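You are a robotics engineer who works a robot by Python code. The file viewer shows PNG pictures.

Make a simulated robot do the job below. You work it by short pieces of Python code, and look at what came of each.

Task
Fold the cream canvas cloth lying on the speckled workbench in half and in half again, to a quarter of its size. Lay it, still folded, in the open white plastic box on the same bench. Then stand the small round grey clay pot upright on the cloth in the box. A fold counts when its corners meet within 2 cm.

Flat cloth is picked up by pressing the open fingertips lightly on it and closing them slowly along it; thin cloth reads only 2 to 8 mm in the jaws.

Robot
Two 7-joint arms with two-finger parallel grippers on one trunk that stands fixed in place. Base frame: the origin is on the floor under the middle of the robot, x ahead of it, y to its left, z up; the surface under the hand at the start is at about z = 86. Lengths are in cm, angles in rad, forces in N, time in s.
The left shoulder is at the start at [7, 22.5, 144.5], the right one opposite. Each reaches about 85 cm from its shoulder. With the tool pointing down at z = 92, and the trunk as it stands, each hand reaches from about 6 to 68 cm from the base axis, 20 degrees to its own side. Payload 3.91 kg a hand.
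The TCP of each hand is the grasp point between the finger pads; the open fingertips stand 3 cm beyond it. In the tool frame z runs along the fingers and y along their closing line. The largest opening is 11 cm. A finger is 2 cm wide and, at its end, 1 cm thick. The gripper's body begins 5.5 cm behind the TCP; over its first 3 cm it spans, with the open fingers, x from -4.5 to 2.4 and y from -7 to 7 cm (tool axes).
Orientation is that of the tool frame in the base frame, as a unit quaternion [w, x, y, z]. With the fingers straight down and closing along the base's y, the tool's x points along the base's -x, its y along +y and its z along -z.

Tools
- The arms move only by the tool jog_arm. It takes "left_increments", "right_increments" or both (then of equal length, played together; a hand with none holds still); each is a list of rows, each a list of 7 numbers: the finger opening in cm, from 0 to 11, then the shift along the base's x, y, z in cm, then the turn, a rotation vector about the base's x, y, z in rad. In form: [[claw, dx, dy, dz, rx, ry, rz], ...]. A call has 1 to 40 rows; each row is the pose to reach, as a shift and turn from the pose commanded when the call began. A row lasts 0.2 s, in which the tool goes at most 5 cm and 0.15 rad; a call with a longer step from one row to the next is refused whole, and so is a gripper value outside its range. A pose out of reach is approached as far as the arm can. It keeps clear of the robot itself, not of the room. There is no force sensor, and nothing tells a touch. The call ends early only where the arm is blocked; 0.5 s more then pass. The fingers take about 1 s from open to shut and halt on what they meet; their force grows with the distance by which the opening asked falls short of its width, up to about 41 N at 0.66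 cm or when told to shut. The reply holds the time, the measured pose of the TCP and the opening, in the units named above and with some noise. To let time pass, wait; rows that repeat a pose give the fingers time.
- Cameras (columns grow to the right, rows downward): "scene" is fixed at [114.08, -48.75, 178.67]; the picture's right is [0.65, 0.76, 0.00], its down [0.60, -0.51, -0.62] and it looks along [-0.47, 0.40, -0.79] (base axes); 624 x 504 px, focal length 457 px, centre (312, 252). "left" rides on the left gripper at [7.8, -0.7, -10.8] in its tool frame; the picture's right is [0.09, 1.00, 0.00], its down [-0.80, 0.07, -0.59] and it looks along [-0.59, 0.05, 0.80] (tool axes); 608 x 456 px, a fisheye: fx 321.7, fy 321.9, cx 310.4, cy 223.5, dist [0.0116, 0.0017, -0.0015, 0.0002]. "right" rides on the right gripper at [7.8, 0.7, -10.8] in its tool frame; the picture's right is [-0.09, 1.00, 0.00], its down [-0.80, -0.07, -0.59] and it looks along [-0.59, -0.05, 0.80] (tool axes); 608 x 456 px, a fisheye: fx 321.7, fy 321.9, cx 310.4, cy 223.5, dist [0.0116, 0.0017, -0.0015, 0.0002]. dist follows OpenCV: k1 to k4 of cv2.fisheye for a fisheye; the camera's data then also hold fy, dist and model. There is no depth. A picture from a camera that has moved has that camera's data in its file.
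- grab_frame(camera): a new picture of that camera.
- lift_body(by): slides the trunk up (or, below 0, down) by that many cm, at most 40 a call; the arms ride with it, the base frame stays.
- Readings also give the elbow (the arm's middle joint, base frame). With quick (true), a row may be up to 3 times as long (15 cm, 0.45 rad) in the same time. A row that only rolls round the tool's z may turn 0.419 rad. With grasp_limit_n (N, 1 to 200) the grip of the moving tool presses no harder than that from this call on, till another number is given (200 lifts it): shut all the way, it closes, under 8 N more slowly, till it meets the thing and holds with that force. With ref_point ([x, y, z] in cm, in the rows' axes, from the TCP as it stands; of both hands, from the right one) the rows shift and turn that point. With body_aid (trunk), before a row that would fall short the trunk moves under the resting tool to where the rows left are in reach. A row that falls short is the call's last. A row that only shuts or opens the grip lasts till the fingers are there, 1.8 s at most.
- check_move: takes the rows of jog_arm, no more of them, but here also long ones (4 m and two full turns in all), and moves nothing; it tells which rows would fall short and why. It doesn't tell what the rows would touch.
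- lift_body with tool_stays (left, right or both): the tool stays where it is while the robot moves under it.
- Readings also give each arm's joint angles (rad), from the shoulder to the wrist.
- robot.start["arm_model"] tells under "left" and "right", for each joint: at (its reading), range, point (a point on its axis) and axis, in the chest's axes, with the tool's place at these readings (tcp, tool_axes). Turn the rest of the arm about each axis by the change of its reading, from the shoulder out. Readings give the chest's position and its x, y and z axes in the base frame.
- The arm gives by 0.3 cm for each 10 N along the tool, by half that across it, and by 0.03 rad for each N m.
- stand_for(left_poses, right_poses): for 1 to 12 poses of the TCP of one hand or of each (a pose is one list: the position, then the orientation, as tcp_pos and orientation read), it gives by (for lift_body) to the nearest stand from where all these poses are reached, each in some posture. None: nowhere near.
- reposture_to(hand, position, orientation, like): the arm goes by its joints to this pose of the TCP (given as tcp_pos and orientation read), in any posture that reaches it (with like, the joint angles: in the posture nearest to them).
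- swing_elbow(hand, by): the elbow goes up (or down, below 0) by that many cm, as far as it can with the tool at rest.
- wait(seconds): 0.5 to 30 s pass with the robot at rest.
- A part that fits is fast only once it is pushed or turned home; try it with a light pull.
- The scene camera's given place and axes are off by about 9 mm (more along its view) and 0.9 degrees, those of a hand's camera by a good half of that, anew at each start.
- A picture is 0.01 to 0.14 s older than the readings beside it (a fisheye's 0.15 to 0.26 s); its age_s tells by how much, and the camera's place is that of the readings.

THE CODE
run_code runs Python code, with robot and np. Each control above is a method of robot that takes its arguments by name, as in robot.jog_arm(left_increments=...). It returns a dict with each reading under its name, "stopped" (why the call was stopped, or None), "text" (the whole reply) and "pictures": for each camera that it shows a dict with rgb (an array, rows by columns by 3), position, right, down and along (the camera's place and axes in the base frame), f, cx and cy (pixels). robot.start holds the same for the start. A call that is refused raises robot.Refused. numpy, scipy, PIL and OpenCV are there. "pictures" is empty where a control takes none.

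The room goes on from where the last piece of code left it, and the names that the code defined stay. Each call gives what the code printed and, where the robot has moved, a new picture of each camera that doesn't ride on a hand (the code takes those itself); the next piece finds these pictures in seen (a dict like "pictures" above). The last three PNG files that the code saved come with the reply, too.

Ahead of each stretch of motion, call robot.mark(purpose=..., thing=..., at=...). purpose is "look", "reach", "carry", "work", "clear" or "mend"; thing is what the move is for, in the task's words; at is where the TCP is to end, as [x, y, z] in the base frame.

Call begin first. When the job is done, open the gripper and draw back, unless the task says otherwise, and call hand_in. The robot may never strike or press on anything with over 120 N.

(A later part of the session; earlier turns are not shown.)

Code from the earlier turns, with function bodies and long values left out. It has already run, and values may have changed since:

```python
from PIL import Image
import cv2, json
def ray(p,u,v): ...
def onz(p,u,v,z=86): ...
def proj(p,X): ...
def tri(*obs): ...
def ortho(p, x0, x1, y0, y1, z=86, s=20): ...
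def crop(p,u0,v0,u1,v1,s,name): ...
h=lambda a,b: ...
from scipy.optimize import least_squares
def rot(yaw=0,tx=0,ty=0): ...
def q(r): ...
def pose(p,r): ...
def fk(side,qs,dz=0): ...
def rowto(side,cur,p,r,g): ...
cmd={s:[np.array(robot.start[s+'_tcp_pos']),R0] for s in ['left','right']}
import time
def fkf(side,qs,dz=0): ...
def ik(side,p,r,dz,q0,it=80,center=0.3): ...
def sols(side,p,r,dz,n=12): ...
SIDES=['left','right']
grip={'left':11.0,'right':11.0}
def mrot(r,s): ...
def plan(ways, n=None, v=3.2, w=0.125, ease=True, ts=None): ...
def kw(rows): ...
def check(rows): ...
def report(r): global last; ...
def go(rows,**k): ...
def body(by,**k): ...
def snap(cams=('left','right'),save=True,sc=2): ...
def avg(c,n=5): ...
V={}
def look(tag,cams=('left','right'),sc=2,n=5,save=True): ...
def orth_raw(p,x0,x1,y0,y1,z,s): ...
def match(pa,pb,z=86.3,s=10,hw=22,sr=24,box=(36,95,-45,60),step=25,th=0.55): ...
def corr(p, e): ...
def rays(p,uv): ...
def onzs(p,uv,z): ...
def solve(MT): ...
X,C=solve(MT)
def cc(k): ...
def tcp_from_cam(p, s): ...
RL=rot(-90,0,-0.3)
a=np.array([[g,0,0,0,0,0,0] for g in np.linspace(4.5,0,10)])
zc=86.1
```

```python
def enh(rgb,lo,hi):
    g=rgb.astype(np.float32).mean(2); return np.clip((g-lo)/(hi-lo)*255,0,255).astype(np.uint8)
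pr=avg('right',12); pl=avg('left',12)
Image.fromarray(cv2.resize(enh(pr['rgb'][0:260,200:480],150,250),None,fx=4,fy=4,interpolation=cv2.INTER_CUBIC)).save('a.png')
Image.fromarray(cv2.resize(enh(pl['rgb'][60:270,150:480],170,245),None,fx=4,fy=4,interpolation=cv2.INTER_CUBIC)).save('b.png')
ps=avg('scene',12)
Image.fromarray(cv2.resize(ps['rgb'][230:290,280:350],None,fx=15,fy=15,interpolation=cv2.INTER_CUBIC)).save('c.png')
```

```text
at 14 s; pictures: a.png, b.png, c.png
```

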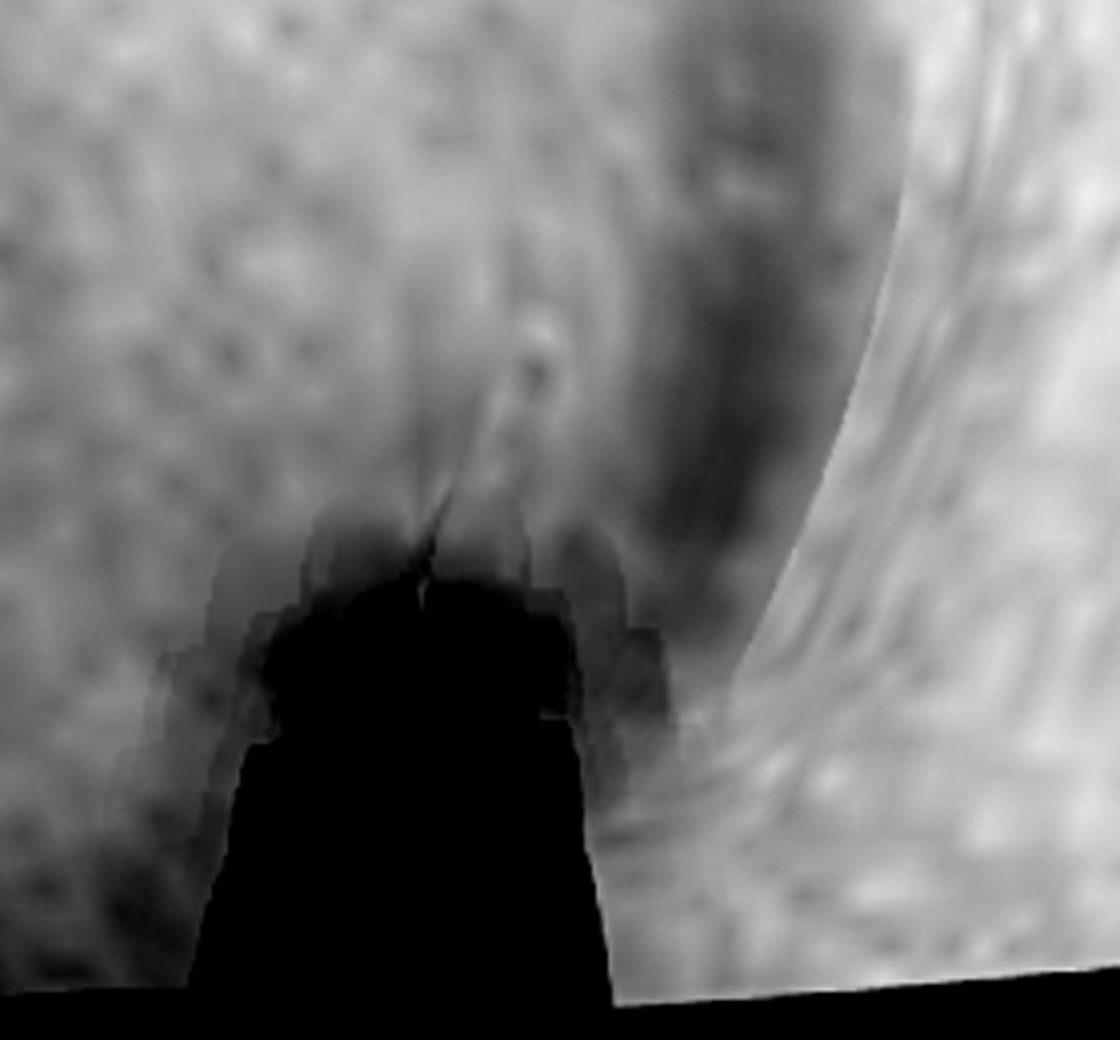

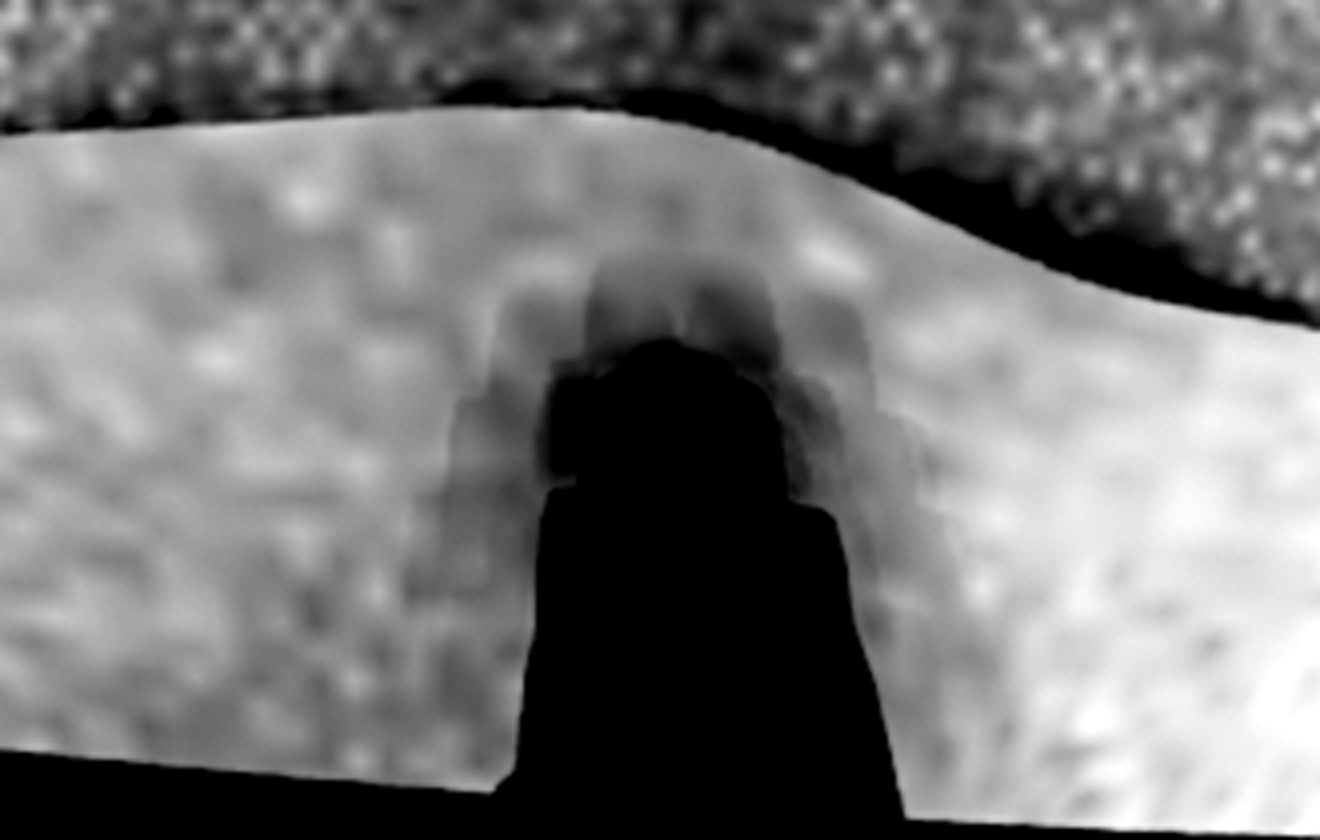

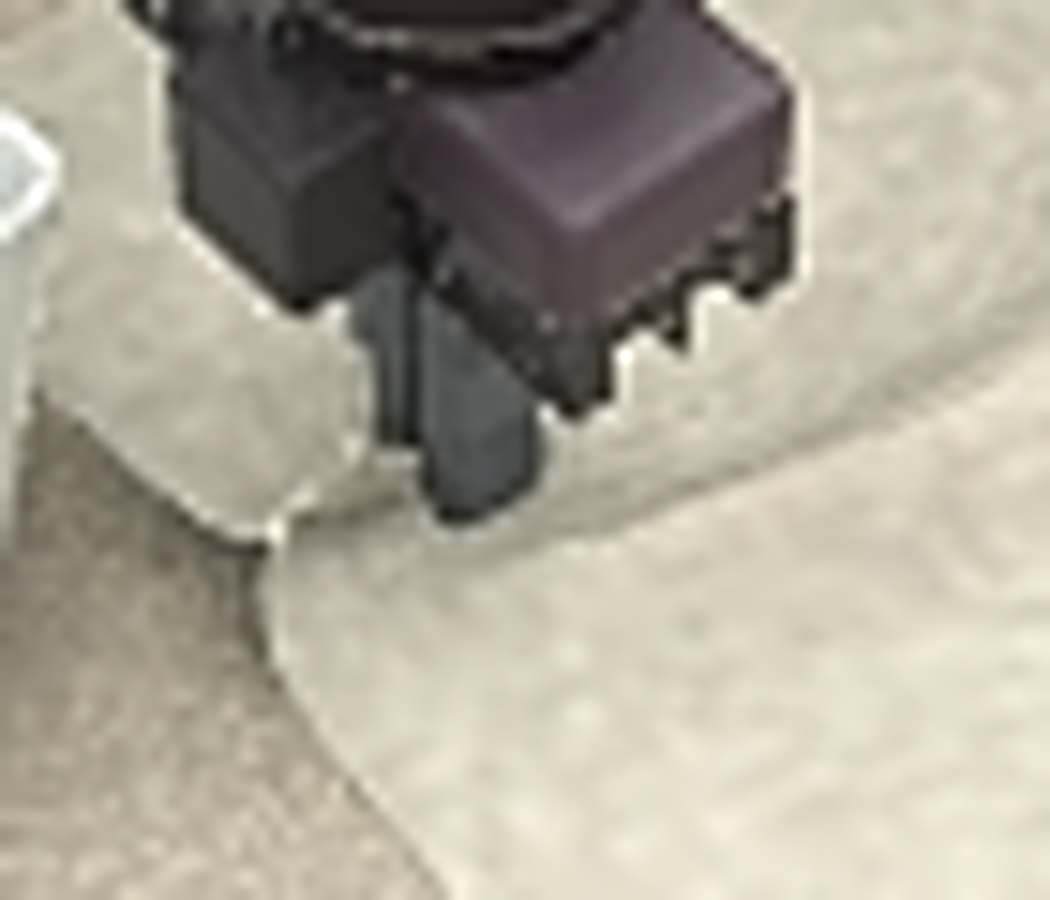

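```python
V[5,'left']=pl; V[5,'right']=pr; V[5,'scene']=ps
def tex(p,box,z=86.1,s=10):
    x0,x1,y0,y1=box
    xs=x1-np.arange(int((x1-x0)*s))/s; ys=y1-np.arange(int((y1-y0)*s))/s
    Xg,Yg=np.meshgrid(xs,ys,indexing='ij')
    uv=proj(p,np.stack([Xg.ravel(),Yg.ravel(),np.full(Xg.size,z)],1)).reshape(*Xg.shape,2).astype(np.float32)
    g=p['rgb'].astype(np.float32).mean(2)
    im=cv2.remap(g,uv[...,0],uv[...,1],cv2.INTER_CUBIC); m=(im>150).astype(np.float32); m=cv2.erode(m,np.ones((5,5)))
    b=lambda a,sg:cv2.GaussianBlur(a*m,(0,0),sg*s)/np.maximum(cv2.GaussianBlur(m,(0,0),sg*s),1e-3)
    return (b(im,.1)-b(im,.7))*m
bx=(42,81,5,25)
A=tex(cc((4,'left')),bx); B=tex(cc((5,'left')),bx); A0=tex(cc((1,'left')),bx)
Image.fromarray(cv2.resize(np.clip(128+np.hstack([A0,A,B])*14,0,255).astype(np.uint8),None,fx=2.4,fy=2.4,interpolation=cv2.INTER_CUBIC)).save('a.png')
hw=13;sr=22
for y in [18,16,13.5]:
  for x in [50,53,55,57,58.5,60,62,64,65.5,67,69,71,74]:
    i=int((81-x)*10); j=int((25-y)*10)
    c=cv2.matchTemplate(A[i-hw-sr:i+hw+sr+1,j-hw-sr:j+hw+sr+1],B[i-hw:i+hw+1,j-hw:j+hw+1],cv2.TM_CCOEFF_NORMED)
    a,b=np.unravel_index(c.argmax(),c.shape)
    if c.max()>.55: print((x,y),'moved',(a-sr)/10,(b-sr)/10,round(float(c.max()),2))
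```

```text
(50, 18) moved 0.8 -0.9 0.95
(53, 18) moved 0.7 -0.7 0.94
(55, 18) moved 0.7 -0.6 0.92
(57, 18) moved 0.7 -0.5 0.95
(58.5, 18) moved 0.7 -0.4 0.78
(60, 18) moved 0.6 -0.2 0.56
(62, 18) moved -2.2 -0.1 0.7
(64, 18) moved -2.0 -0.2 0.64
(67, 18) moved 0.2 -0.4 0.72
(69, 18) moved -0.2 -1.0 0.67
(71, 18) moved 0.0 -1.0 0.89
(74, 18) moved -1.0 -1.3 0.89
(50, 16) moved 0.9 -0.9 0.93
(53, 16) moved 0.9 -0.7 0.91
(55, 16) moved 0.8 -0.6 0.88
(57, 16) moved 0.9 -0.6 0.62
(65.5, 16) moved -2.1 -0.6 0.56
(69, 16) moved -0.5 -1.0 0.91
(71, 16) moved -0.5 -1.0 0.93
(74, 16) moved -0.5 -1.2 0.96
(50, 13.5) moved 1.1 -0.9 0.91
(53, 13.5) moved 1.0 -0.7 0.88
(55, 13.5) moved 1.0 -0.6 0.94
(62, 13.5) moved -2.2 -2.2 1.0
(64, 13.5) moved 0.8 0.3 0.6
(65.5, 13.5) moved -2.0 -1.1 0.62
(69, 13.5) moved -0.6 -1.0 0.62
(71, 13.5) moved -0.7 -1.0 0.94
(74, 13.5) moved -0.7 -1.2 0.94
at 14 s; pictures: a.png
```

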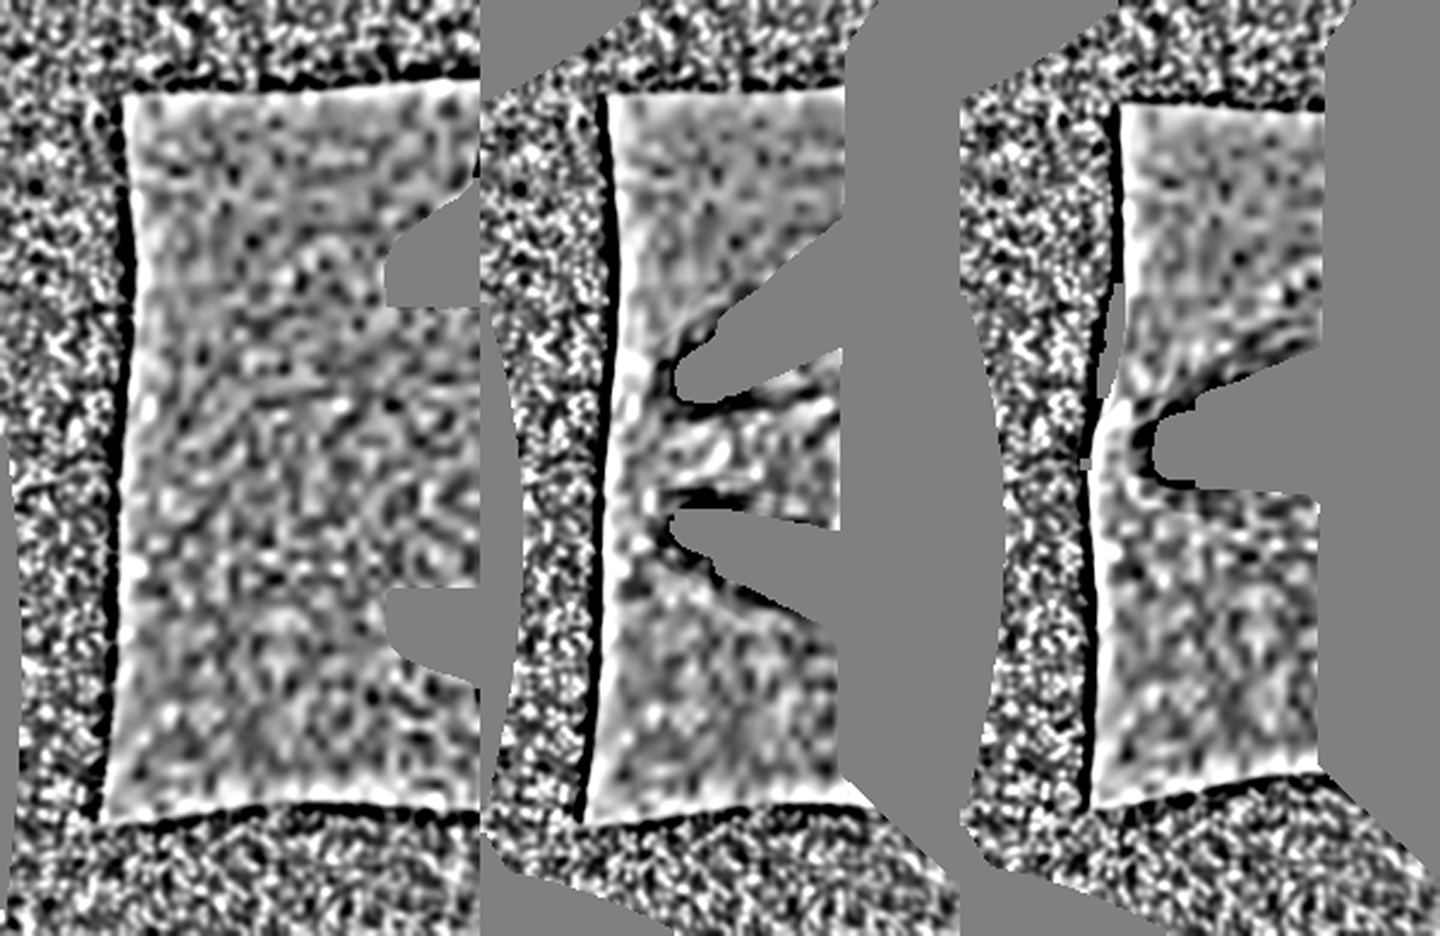

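```python
robot.mark(purpose='mend',thing='cream canvas cloth',at=[62.6,15.0,89.05])
rows=plan({'left':[([62.17,15.8,90.6],RL,0),([62.4,15.3,92],RL,3.5),([62.6,15.0,92],RL,6.5)]},ts=[2,1.5,1.5],ease=False)
print(rows); go(rows)
look(6,('left',),n=8); look(6,('scene',),n=8,save=False)
crop(V[6,'scene'],265,170,435,320,7,'a.png')
```

```text
{'left': array([[ 0.  ,  0.  ,  0.  ,  1.06,  0.  , -0.  ,  0.  ],
       [ 0.  ,  0.  ,  0.  ,  2.07,  0.  , -0.  ,  0.  ],
       [ 2.11,  0.14, -0.31,  3.22,  0.  , -0.  ,  0.  ],
       [ 4.55,  0.3 , -0.62,  3.47,  0.  , -0.  ,  0.  ],
       [ 6.5 ,  0.43, -0.8 ,  3.47,  0.  , -0.  ,  0.  ]])}
t 15.1 stopped None chest [0.52, 0.18, 134.41]
left pos [62.64, 14.92, 92.36] err [ 0.04 -0.08  0.36] roterr(deg) [-0.08  0.06  0.24] open 6.53 q [1.491, 0.112, -2.213, 0.731, -1.035, 0.403, 0.763] el [36.54, 24.25, 130.77]
right pos [61.5, -5.3, 89.24] err [-0.1  -0.1   0.59] roterr(deg) [-0.22 -0.14  0.32] open 0.22 q [0.67, -0.201, -0.239, 0.81, 0.061, -1.496, 1.815] el [26.8, -16.06, 112.84]
at 15 s; pictures: scene, left.png, a.png
```

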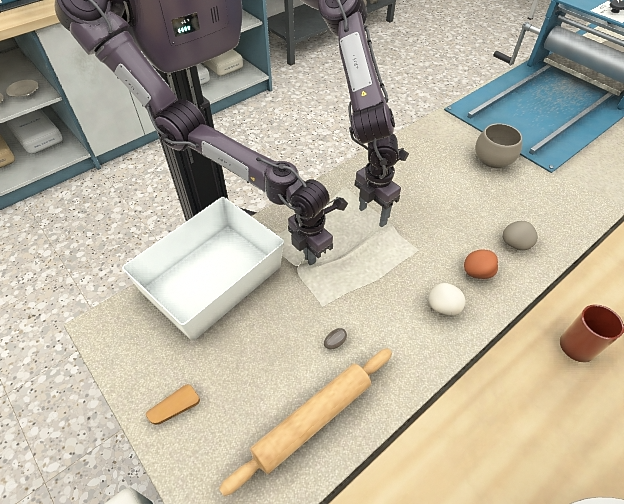

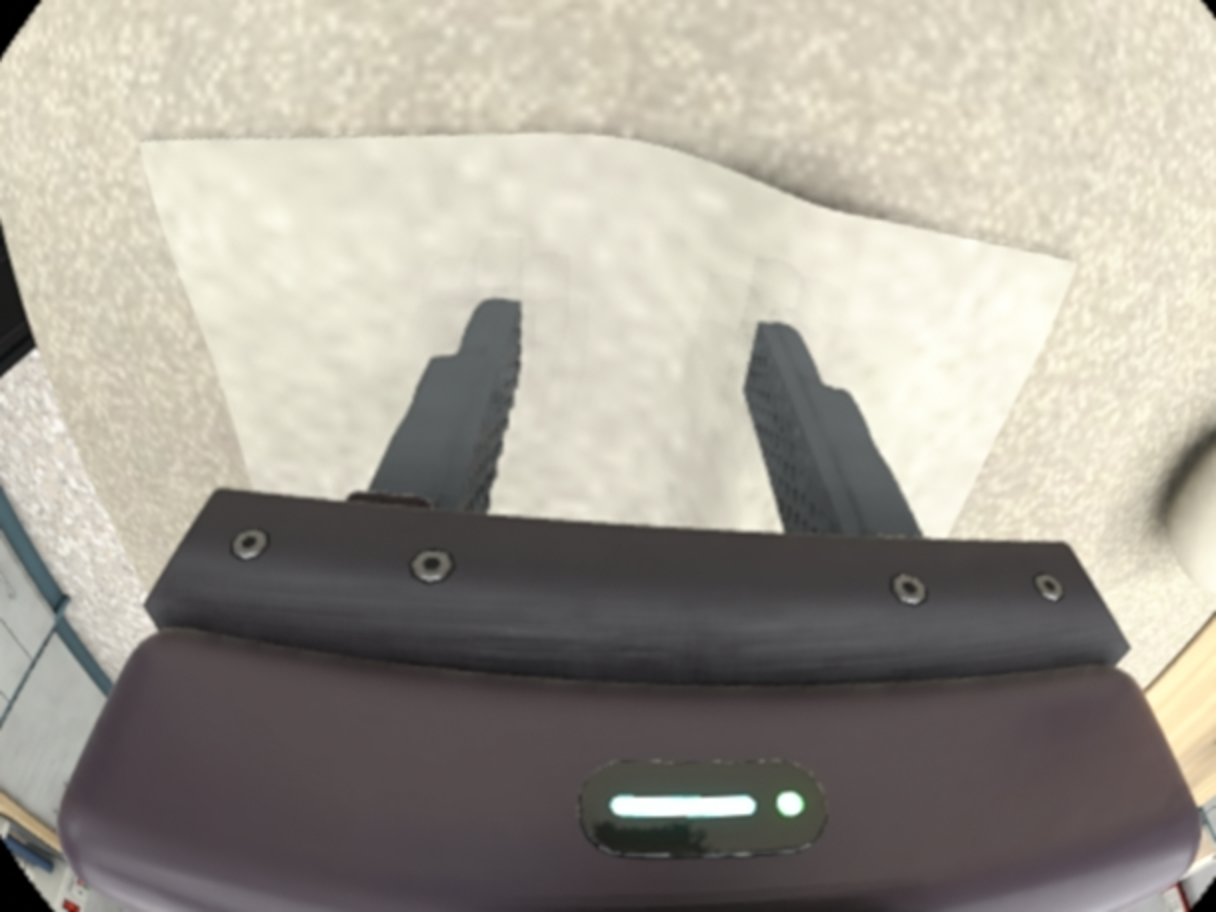

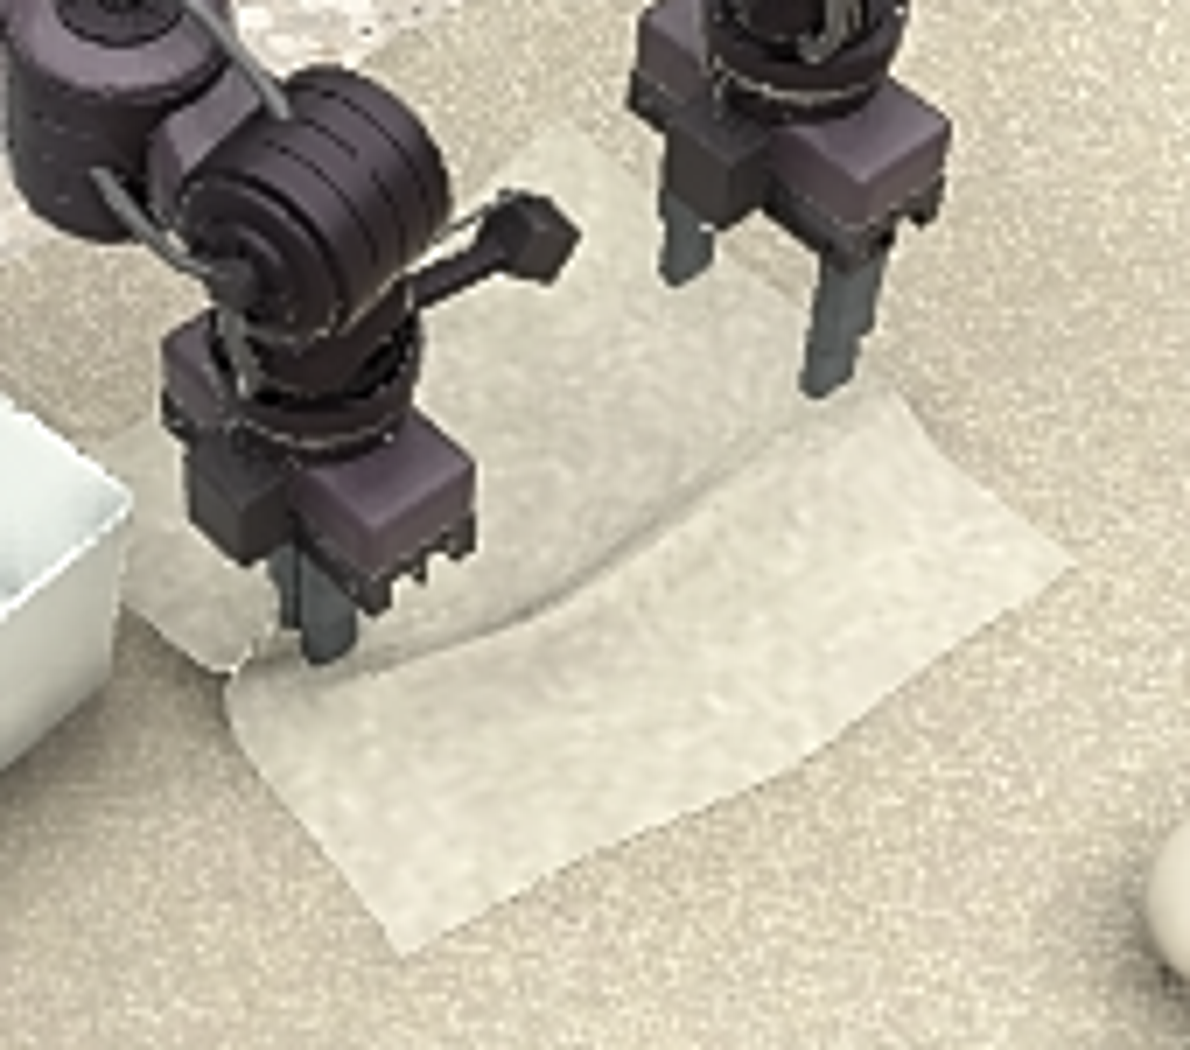

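```python
def ony(p,u,v,y):
    o,d=ray(p,u,v); return o+d*(y-o[1])/d[1]
def onx(p,u,v,x):
    o,d=ray(p,u,v); return o+d*(x-o[0])/d[0]
s6=cc((6,'scene')); l6=cc((6,'left'))
edgeL=np.array([h(*q_) for q_ in [(140,142),(400,137),(560,133),(620,138),(680,152),(740,174),(800,198),(850,212),(950,233),(1076,261)]])
from scipy.interpolate import interp1d
eL=interp1d(np.arange(len(edgeL)),edgeL,axis=0)(np.linspace(0,len(edgeL)-1,200))
for q_ in [(760,280),(860,365),(895,393),(920,430),(950,467),(1010,512),(1078,565)]:
    u,v=265+q_[0]/7-.5,170+q_[1]/7-.5
    best=min((tri((s6,u,v),(l6,*e)) for e in eL),key=lambda t:sum(t[1])); print(q_,best)
print([onz(l6,*e,86.1) for e in edgeL[[0,-1]]])
```

```text
(760, 280) (array([58.92, 19.28, 86.17]), [0.03, 0.03])
(860, 365) (array([64.72, 18.91, 86.39]), [0.01, 0.01])
(895, 393) (array([66.82, 18.52, 86.88]), [0.01, 0.01])
(920, 430) (array([68.43, 18.27, 86.36]), [0.02, 0.02])
(950, 467) (array([70.21, 18.13, 85.92]), [0.01, 0.01])
(1010, 512) (array([73.17, 18.17, 85.99]), [0.02, 0.02])
(1078, 565) (array([76.48, 18.25, 85.97]), [0.01, 0.01])
[array([47.47, 19.62, 86.1 ]), array([76.9 , 18.31, 86.1 ])]
at 15 s; pictures: none, as the robot has not moved
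```

```python
def relpose(pa,pb,excl=None,z=86.0):
    m=match(pa,pb,z=z,th=.7,hw=15,sr=15,step=15)
    m=[x for x in m if not (44<x[2][0]<79 and -13<x[2][1]<23)]
    ua=np.array([x[0] for x in m]); ub=np.array([x[1] for x in m]); Xw=onzs(pa,ua,z)
    f=least_squares(lambda e:(proj(corr(pb,e),Xw)-ub).ravel(),np.zeros(6),loss='soft_l1',f_scale=.2)
    return corr(pb,f.x),len(m)
for s in SIDES:
    pc,n=relpose(cc((4,s)),cc((5,s))); print(s,n,np.round(pc['position']-cc((4,s))['position'],3).tolist(),V[5,s]['position']-V[4,s]['position'])
pc,n=relpose(cc((4,'left')),cc((6,'left'))); print(n,pc['position'],cc((6,'left'))['position'])
time.sleep(0.4); look(7,('left',),save=False)
pc,n=relpose(cc((4,'left')),cc((7,'left'))); print(n,pc['position'],cc((7,'left'))['position'])
Image.fromarray(ortho(pc,42,80,4,24,86.1,s=24)).save('a.png')
```

```text
left 6 [0.073, -0.024, -0.004] [ 0.17 -0.08 -0.02]
right 8 [-0.052, -0.068, 0.016] [-0.03  0.01  0.21]
5 [ 61.35  22.21 102.98] [ 61.62  22.14 103.06]
5 [ 61.37  22.21 102.99] [ 61.62  22.14 103.06]
at 15 s; pictures: a.png
```

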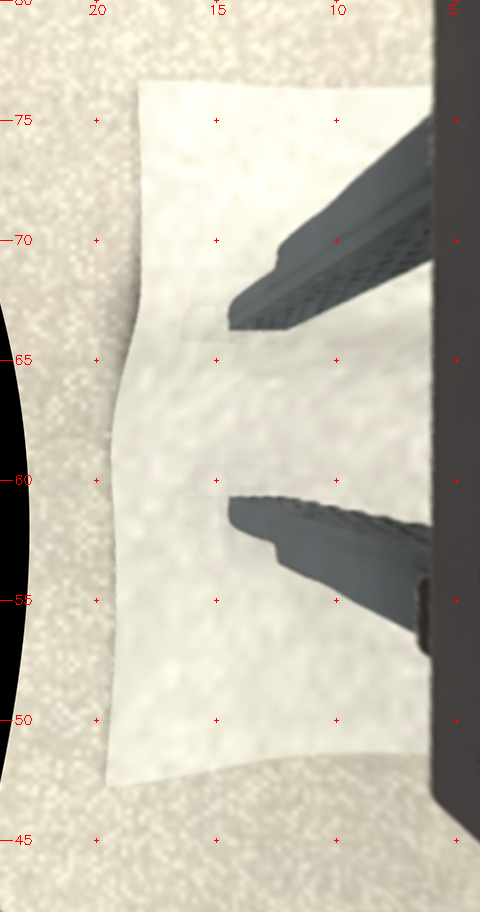

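```python
rows=plan({'left':[([63.05,14.3,89.8],RL,5.4),([63.05,14.3,88.48],RL,5.4)]},ts=[2,2],ease=False)
a=rows['left']; a=np.vstack([a]+[np.r_[g,a[-1,1:]] for g in np.linspace(5.0,0,11)]); print(a[:6])
go({'left':a})
look(8,('left',),n=8); look(8,('scene',),n=8,save=False)
crop(V[8,'scene'],265,170,435,320,7,'a.png')
```

```text
[[ 5.74  0.31 -0.48 -1.22  0.    0.    0.  ]
 [ 5.4   0.45 -0.7  -2.2   0.    0.    0.  ]
 [ 5.4   0.45 -0.7  -2.96  0.    0.    0.  ]
 [ 5.4   0.45 -0.7  -3.52  0.    0.    0.  ]
 [ 5.    0.45 -0.7  -3.52  0.    0.    0.  ]
 [ 4.5   0.45 -0.7  -3.52  0.    0.    0.  ]]
t 21.0 stopped None chest [0.59, 0.02, 134.53]
left pos [63.17, 13.79, 89.15] err [ 0.12 -0.51  0.67] roterr(deg) [ 0.08 -0.43  0.  ] open 0.17 q [1.375, -0.021, -2.295, 0.48, -0.991, 0.497, 0.733] el [36.16, 20.15, 127.2]
right pos [61.49, -5.35, 89.25] err [-0.11 -0.15  0.6 ] roterr(deg) [-0.06 -0.31  0.32] open 0.22 q [0.672, -0.202, -0.239, 0.808, 0.061, -1.492, 1.815] el [26.8, -16.06, 112.84]
at 21 s; pictures: scene, left.png, a.png
```

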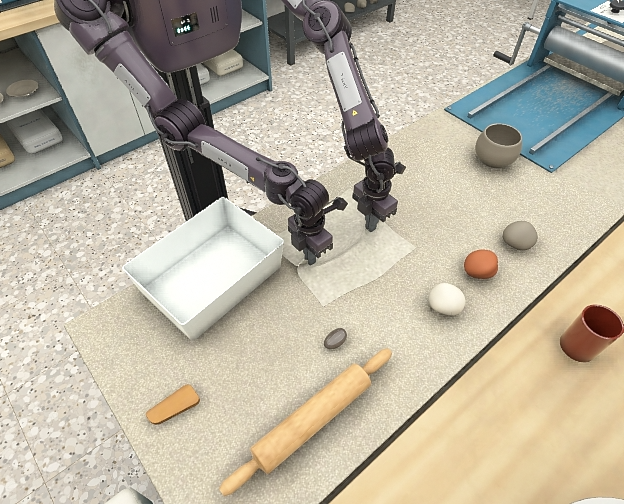

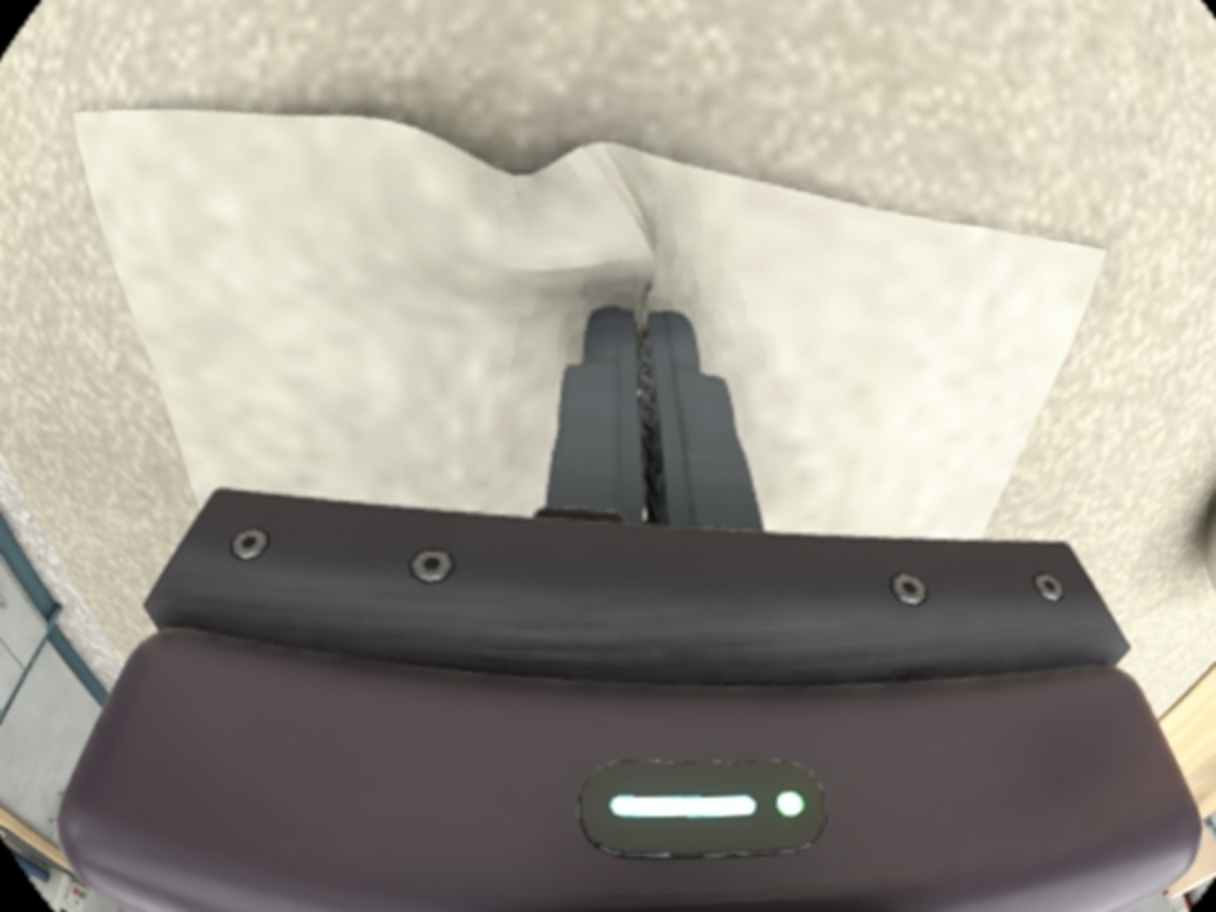

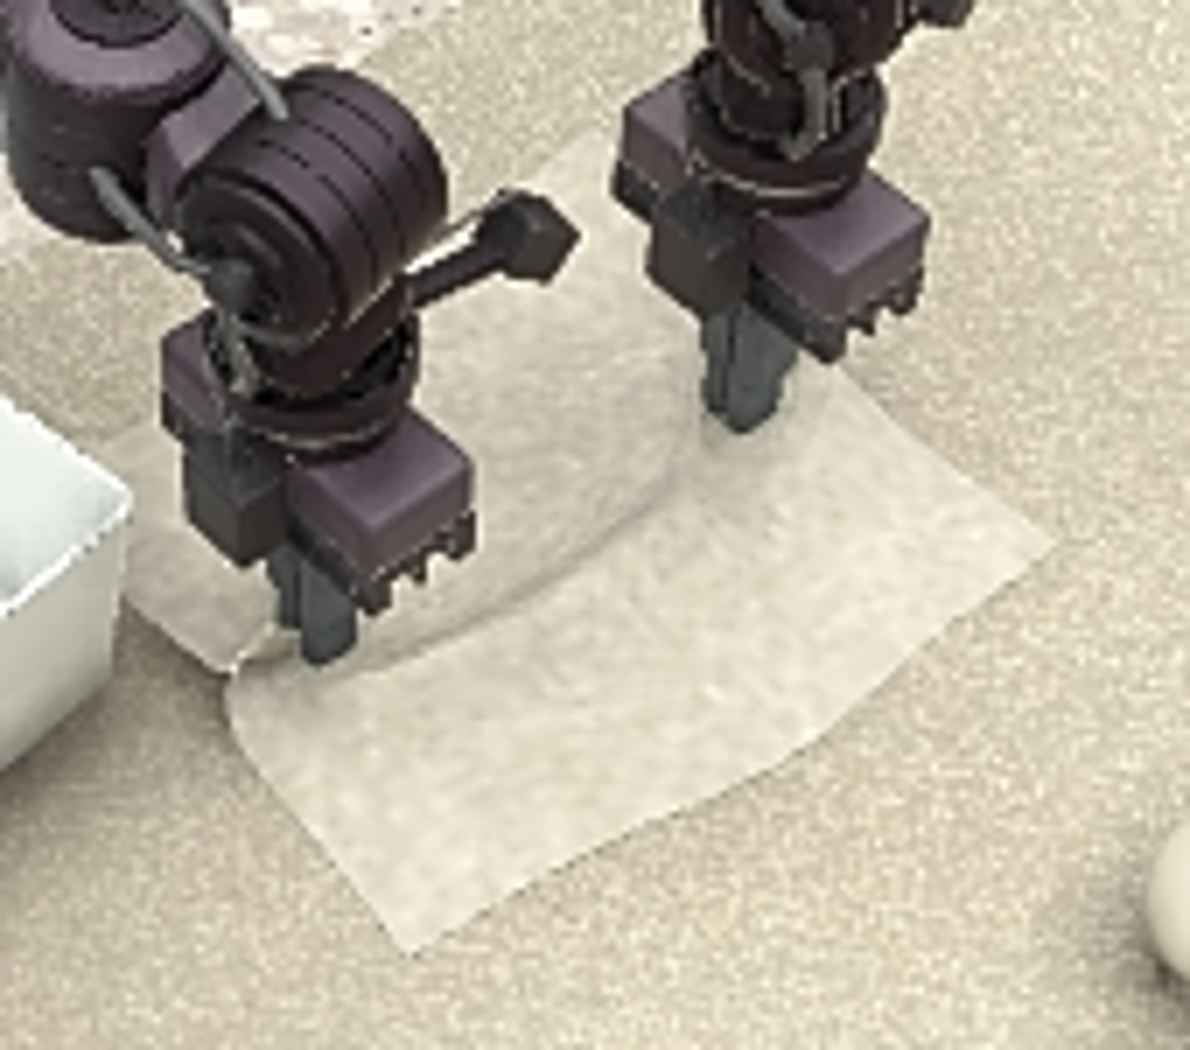

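```python
look(8,('right',),n=8,save=False)
print('L8',onz(cc((8,'left')),*h(74,113),86.1),onz(cc((8,'left')),*h(1106,249),86.1))
Image.fromarray(np.hstack([ortho(cc((8,'left')),42,80,4,24,zc,s=22),ortho(cc((8,'right')),42,80,-15,6,zc,s=22)])).save('oL.png')
def shift(s,d,g=None,r=None): return (cmd[s][0]+d,cmd[s][1] if r is None else r,grip[s] if g is None else g)
rows=plan({s:[shift(s,np.array([0,0.6,5])),shift(s,np.array([-0.3 if s=='left' else 0.3,3,11])),shift(s,np.array([-1.6 if s=='left' else -0.2,7,15.5]))] for s in SIDES},v=1.6)
check(rows); print(cmd)
```

```text
L8 [48.67 20.09 86.1 ] [75.75 18.41 86.1 ]
14 rows: every row is in reach
{'left': [array([63.05, 14.3 , 88.48]), Rotation.from_matrix(array([[-0.  ,  1.  ,  0.01],
                            [ 1.  ,  0.  ,  0.  ],
                            [-0.  ,  0.01, -1.  ]]))], 'right': [array([61.6 , -5.2 , 88.65]), Rotation.from_matrix(array([[-0.  ,  1.  ,  0.  ],
                            [ 1.  , -0.  ,  0.01],
                            [ 0.01,  0.  , -1.  ]]))]}
at 21 s; pictures: scene, oL.png
```

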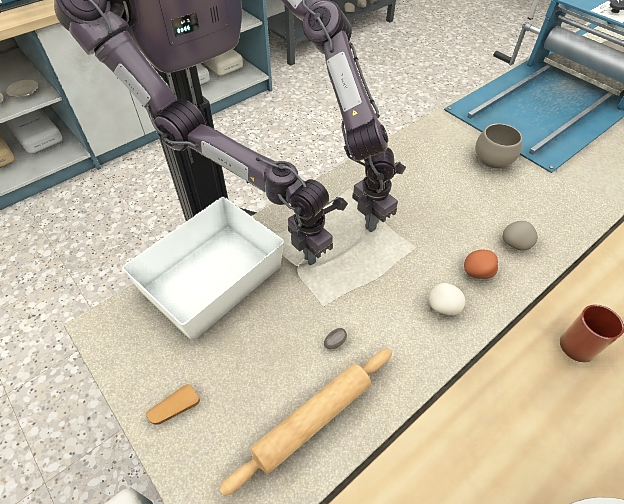

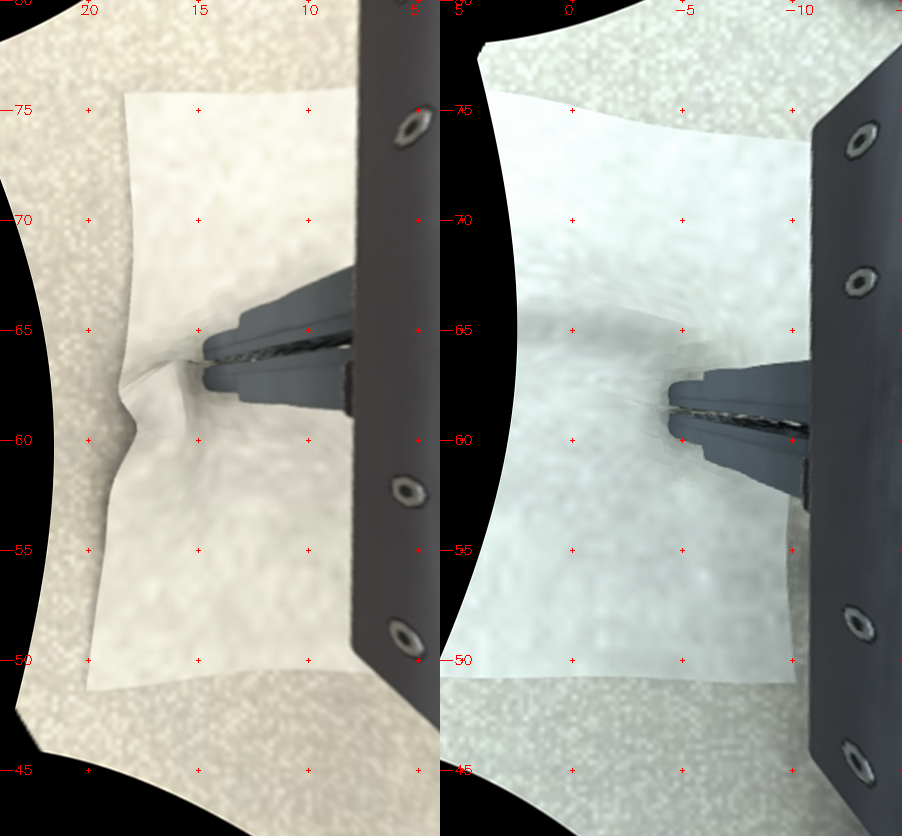

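```python
robot.mark(purpose='mend',thing='cream canvas cloth',at=[62.2,14.0,89.05])
a=np.array([[0,0,0,0.8,0,0,0],[2,0,0,1.0,0,0,0],[4.6,-0.4,0,1.0,0,0,0],[4.6,-0.95,0,1.0,0,0,0]],float)
go({'left':a})
look(9,('left',),n=8); look(9,('scene',),n=8,save=False)
crop(V[9,'scene'],265,170,435,320,7,'a.png')
pc,n=relpose(cc((4,'left')),cc((9,'left'))); print(n,pc['position'],cc((9,'left'))['position'])
Image.fromarray(ortho(pc,42,80,4,24,86.1,s=24)).save('b.png')
```

```text
t 22.1 stopped None chest [0.5, 0.14, 134.4]
left pos [61.98, 14.36, 89.81] err [-0.12  0.06  0.33] roterr(deg) [-0.24 -0.1  -0.08] open 4.64 q [1.426, 0.073, -2.213, 0.66, -1.012, 0.393, 0.749] el [36.82, 23.31, 129.15]
right pos [61.5, -5.35, 89.25] err [-0.1  -0.15  0.6 ] roterr(deg) [-0.3  -0.23  0.32] open 0.22 q [0.67, -0.201, -0.239, 0.81, 0.061, -1.496, 1.815] el [26.86, -16.03, 112.41]
5 [ 61.93  21.2  100.59] [ 61.17  21.45 100.64]
at 22 s; pictures: scene, left.png, a.png, b.png
```

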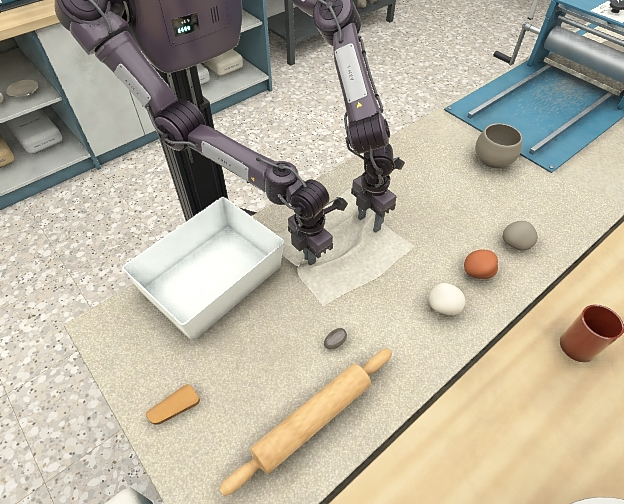

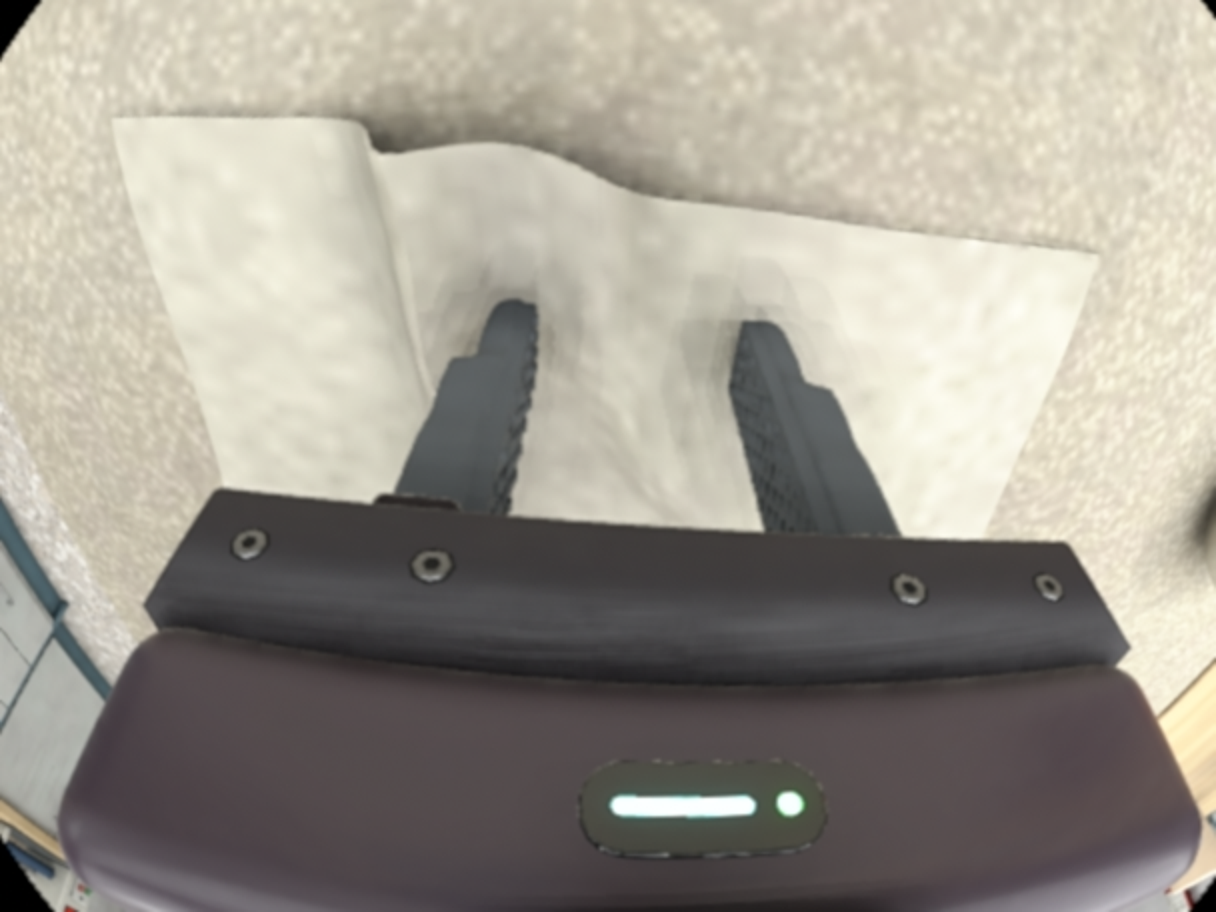

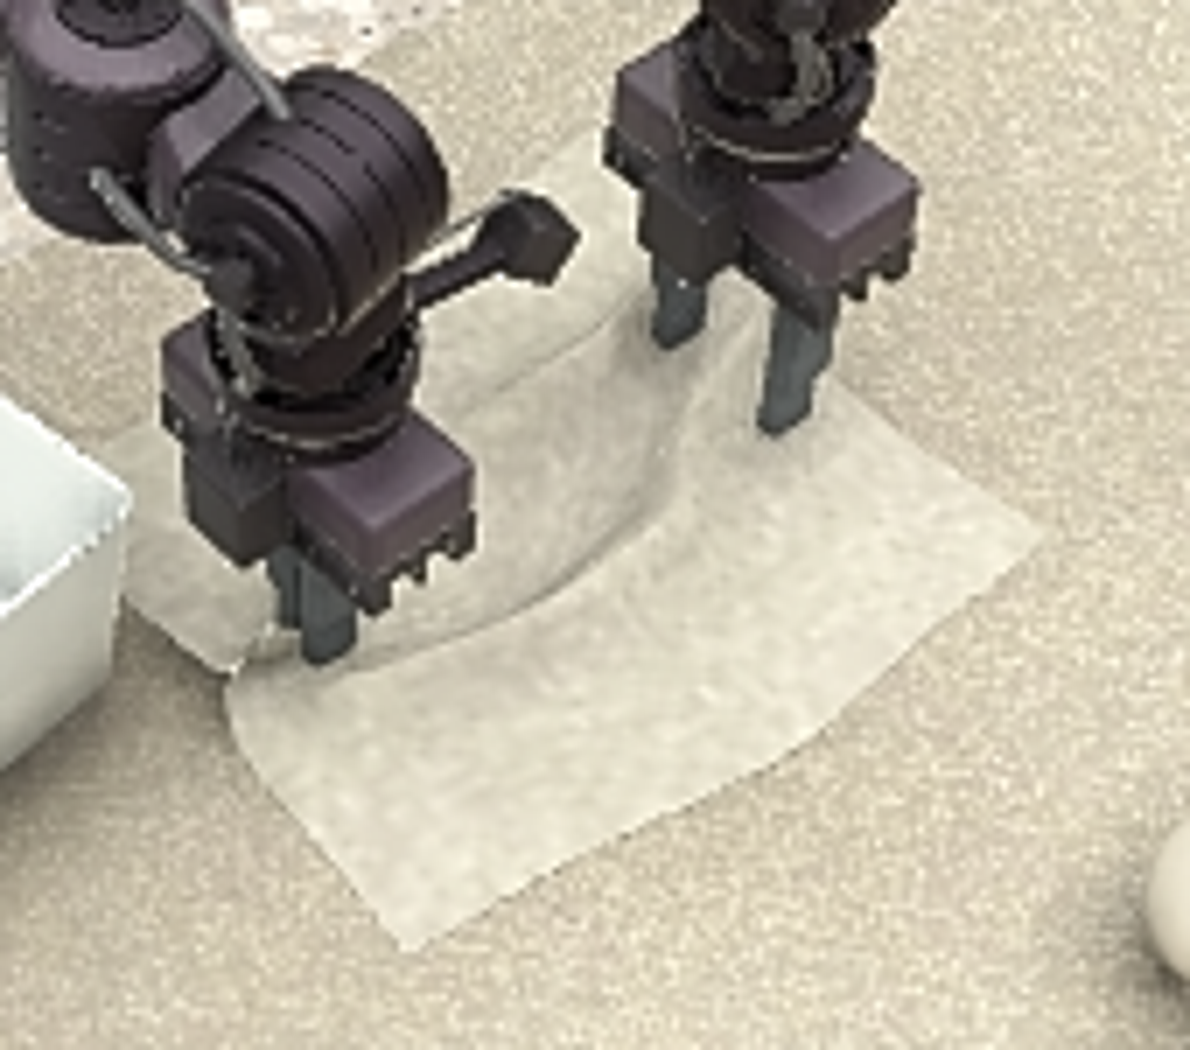

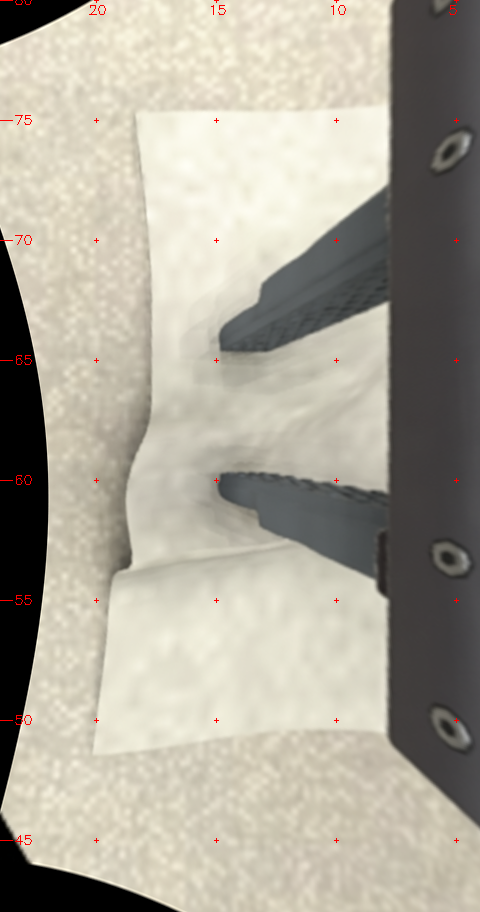

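```python
p9=pc
bx=(42,81,3,25)
ref=avg0=C[2,'left']
def texr(p,box,z=86.1,s=10,hp=.5):
    x0,x1,y0,y1=box
    xs=x1-np.arange(int((x1-x0)*s))/s; ys=y1-np.arange(int((y1-y0)*s))/s
    Xg,Yg=np.meshgrid(xs,ys,indexing='ij')
    uv=proj(p,np.stack([Xg.ravel(),Yg.ravel(),np.full(Xg.size,z)],1)).reshape(*Xg.shape,2).astype(np.float32)
    g=p['rgb'][...,2].astype(np.float32)*.6+p['rgb'][...,0].astype(np.float32)*.4
    im=cv2.remap(g,uv[...,0],uv[...,1],cv2.INTER_CUBIC); m=(im>140).astype(np.float32); m=cv2.erode(m,np.ones((5,5)))
    b=lambda a,sg:cv2.GaussianBlur(a*m,(0,0),sg*s)/np.maximum(cv2.GaussianBlur(m,(0,0),sg*s),1e-3)
    return np.clip((b(im,.12)-b(im,hp))*m,-4,4)
A=texr(ref,bx); B=texr(p9,bx)
Image.fromarray(cv2.resize(np.clip(128+np.hstack([A,B])*30,0,255).astype(np.uint8),None,fx=3,fy=3,interpolation=cv2.INTER_CUBIC)).save('a.png')
for y,hy in [(16.3,13),(13,20)]:
  for x in np.arange(52,72,1.0):
    if y==13 and not 61<=x<=64.5: continue
    i=int((81-x)*10); j=int((25-y)*10); hx=9; sx=35; sy=25
    c=cv2.matchTemplate(A[i-hx-sx:i+hx+sx+1,j-hy-sy:j+hy+sy+1],B[i-hx:i+hx+1,j-hy:j+hy+1],cv2.TM_CCOEFF_NORMED)
    a,b=np.unravel_index(c.argmax(),c.shape)
    print((x,y),'material',round(x-(a-sx)/10,1),round(y-(b-sy)/10,1),round(float(c.max()),2))
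```

```text
(np.float64(52.0), 16.3) material 49.9 17.0 0.95
(np.float64(53.0), 16.3) material 50.9 17.0 0.96
(np.float64(54.0), 16.3) material 51.9 17.0 0.92
(np.float64(55.0), 16.3) material 52.8 17.0 0.8
(np.float64(56.0), 16.3) material 58.4 16.3 0.58
(np.float64(57.0), 16.3) material 54.8 13.8 0.67
(np.float64(58.0), 16.3) material 58.1 17.8 0.53
(np.float64(59.0), 16.3) material 55.5 17.0 0.62
(np.float64(60.0), 16.3) material 56.5 15.7 0.54
(np.float64(61.0), 16.3) material 58.9 18.1 0.58
(np.float64(62.0), 16.3) material 61.3 16.8 0.52
(np.float64(63.0), 16.3) material 66.2 16.9 0.47
(np.float64(64.0), 16.3) material 65.4 18.1 0.83
(np.float64(65.0), 16.3) material 67.3 18.0 0.76
(np.float64(66.0), 16.3) material 67.3 17.9 0.73
(np.float64(67.0), 16.3) material 68.4 17.9 0.74
(np.float64(68.0), 16.3) material 69.4 17.8 0.87
(np.float64(69.0), 16.3) material 70.4 17.8 0.93
(np.float64(70.0), 16.3) material 71.6 17.8 0.97
(np.float64(71.0), 16.3) material 72.6 17.8 0.97
(np.float64(61.0), 13) material 64.1 12.2 0.48
(np.float64(62.0), 13) material 64.9 12.2 0.56
(np.float64(63.0), 13) material 63.3 12.9 0.37
(np.float64(64.0), 13) material 65.2 14.9 0.63
at 22 s; pictures: a.png
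```

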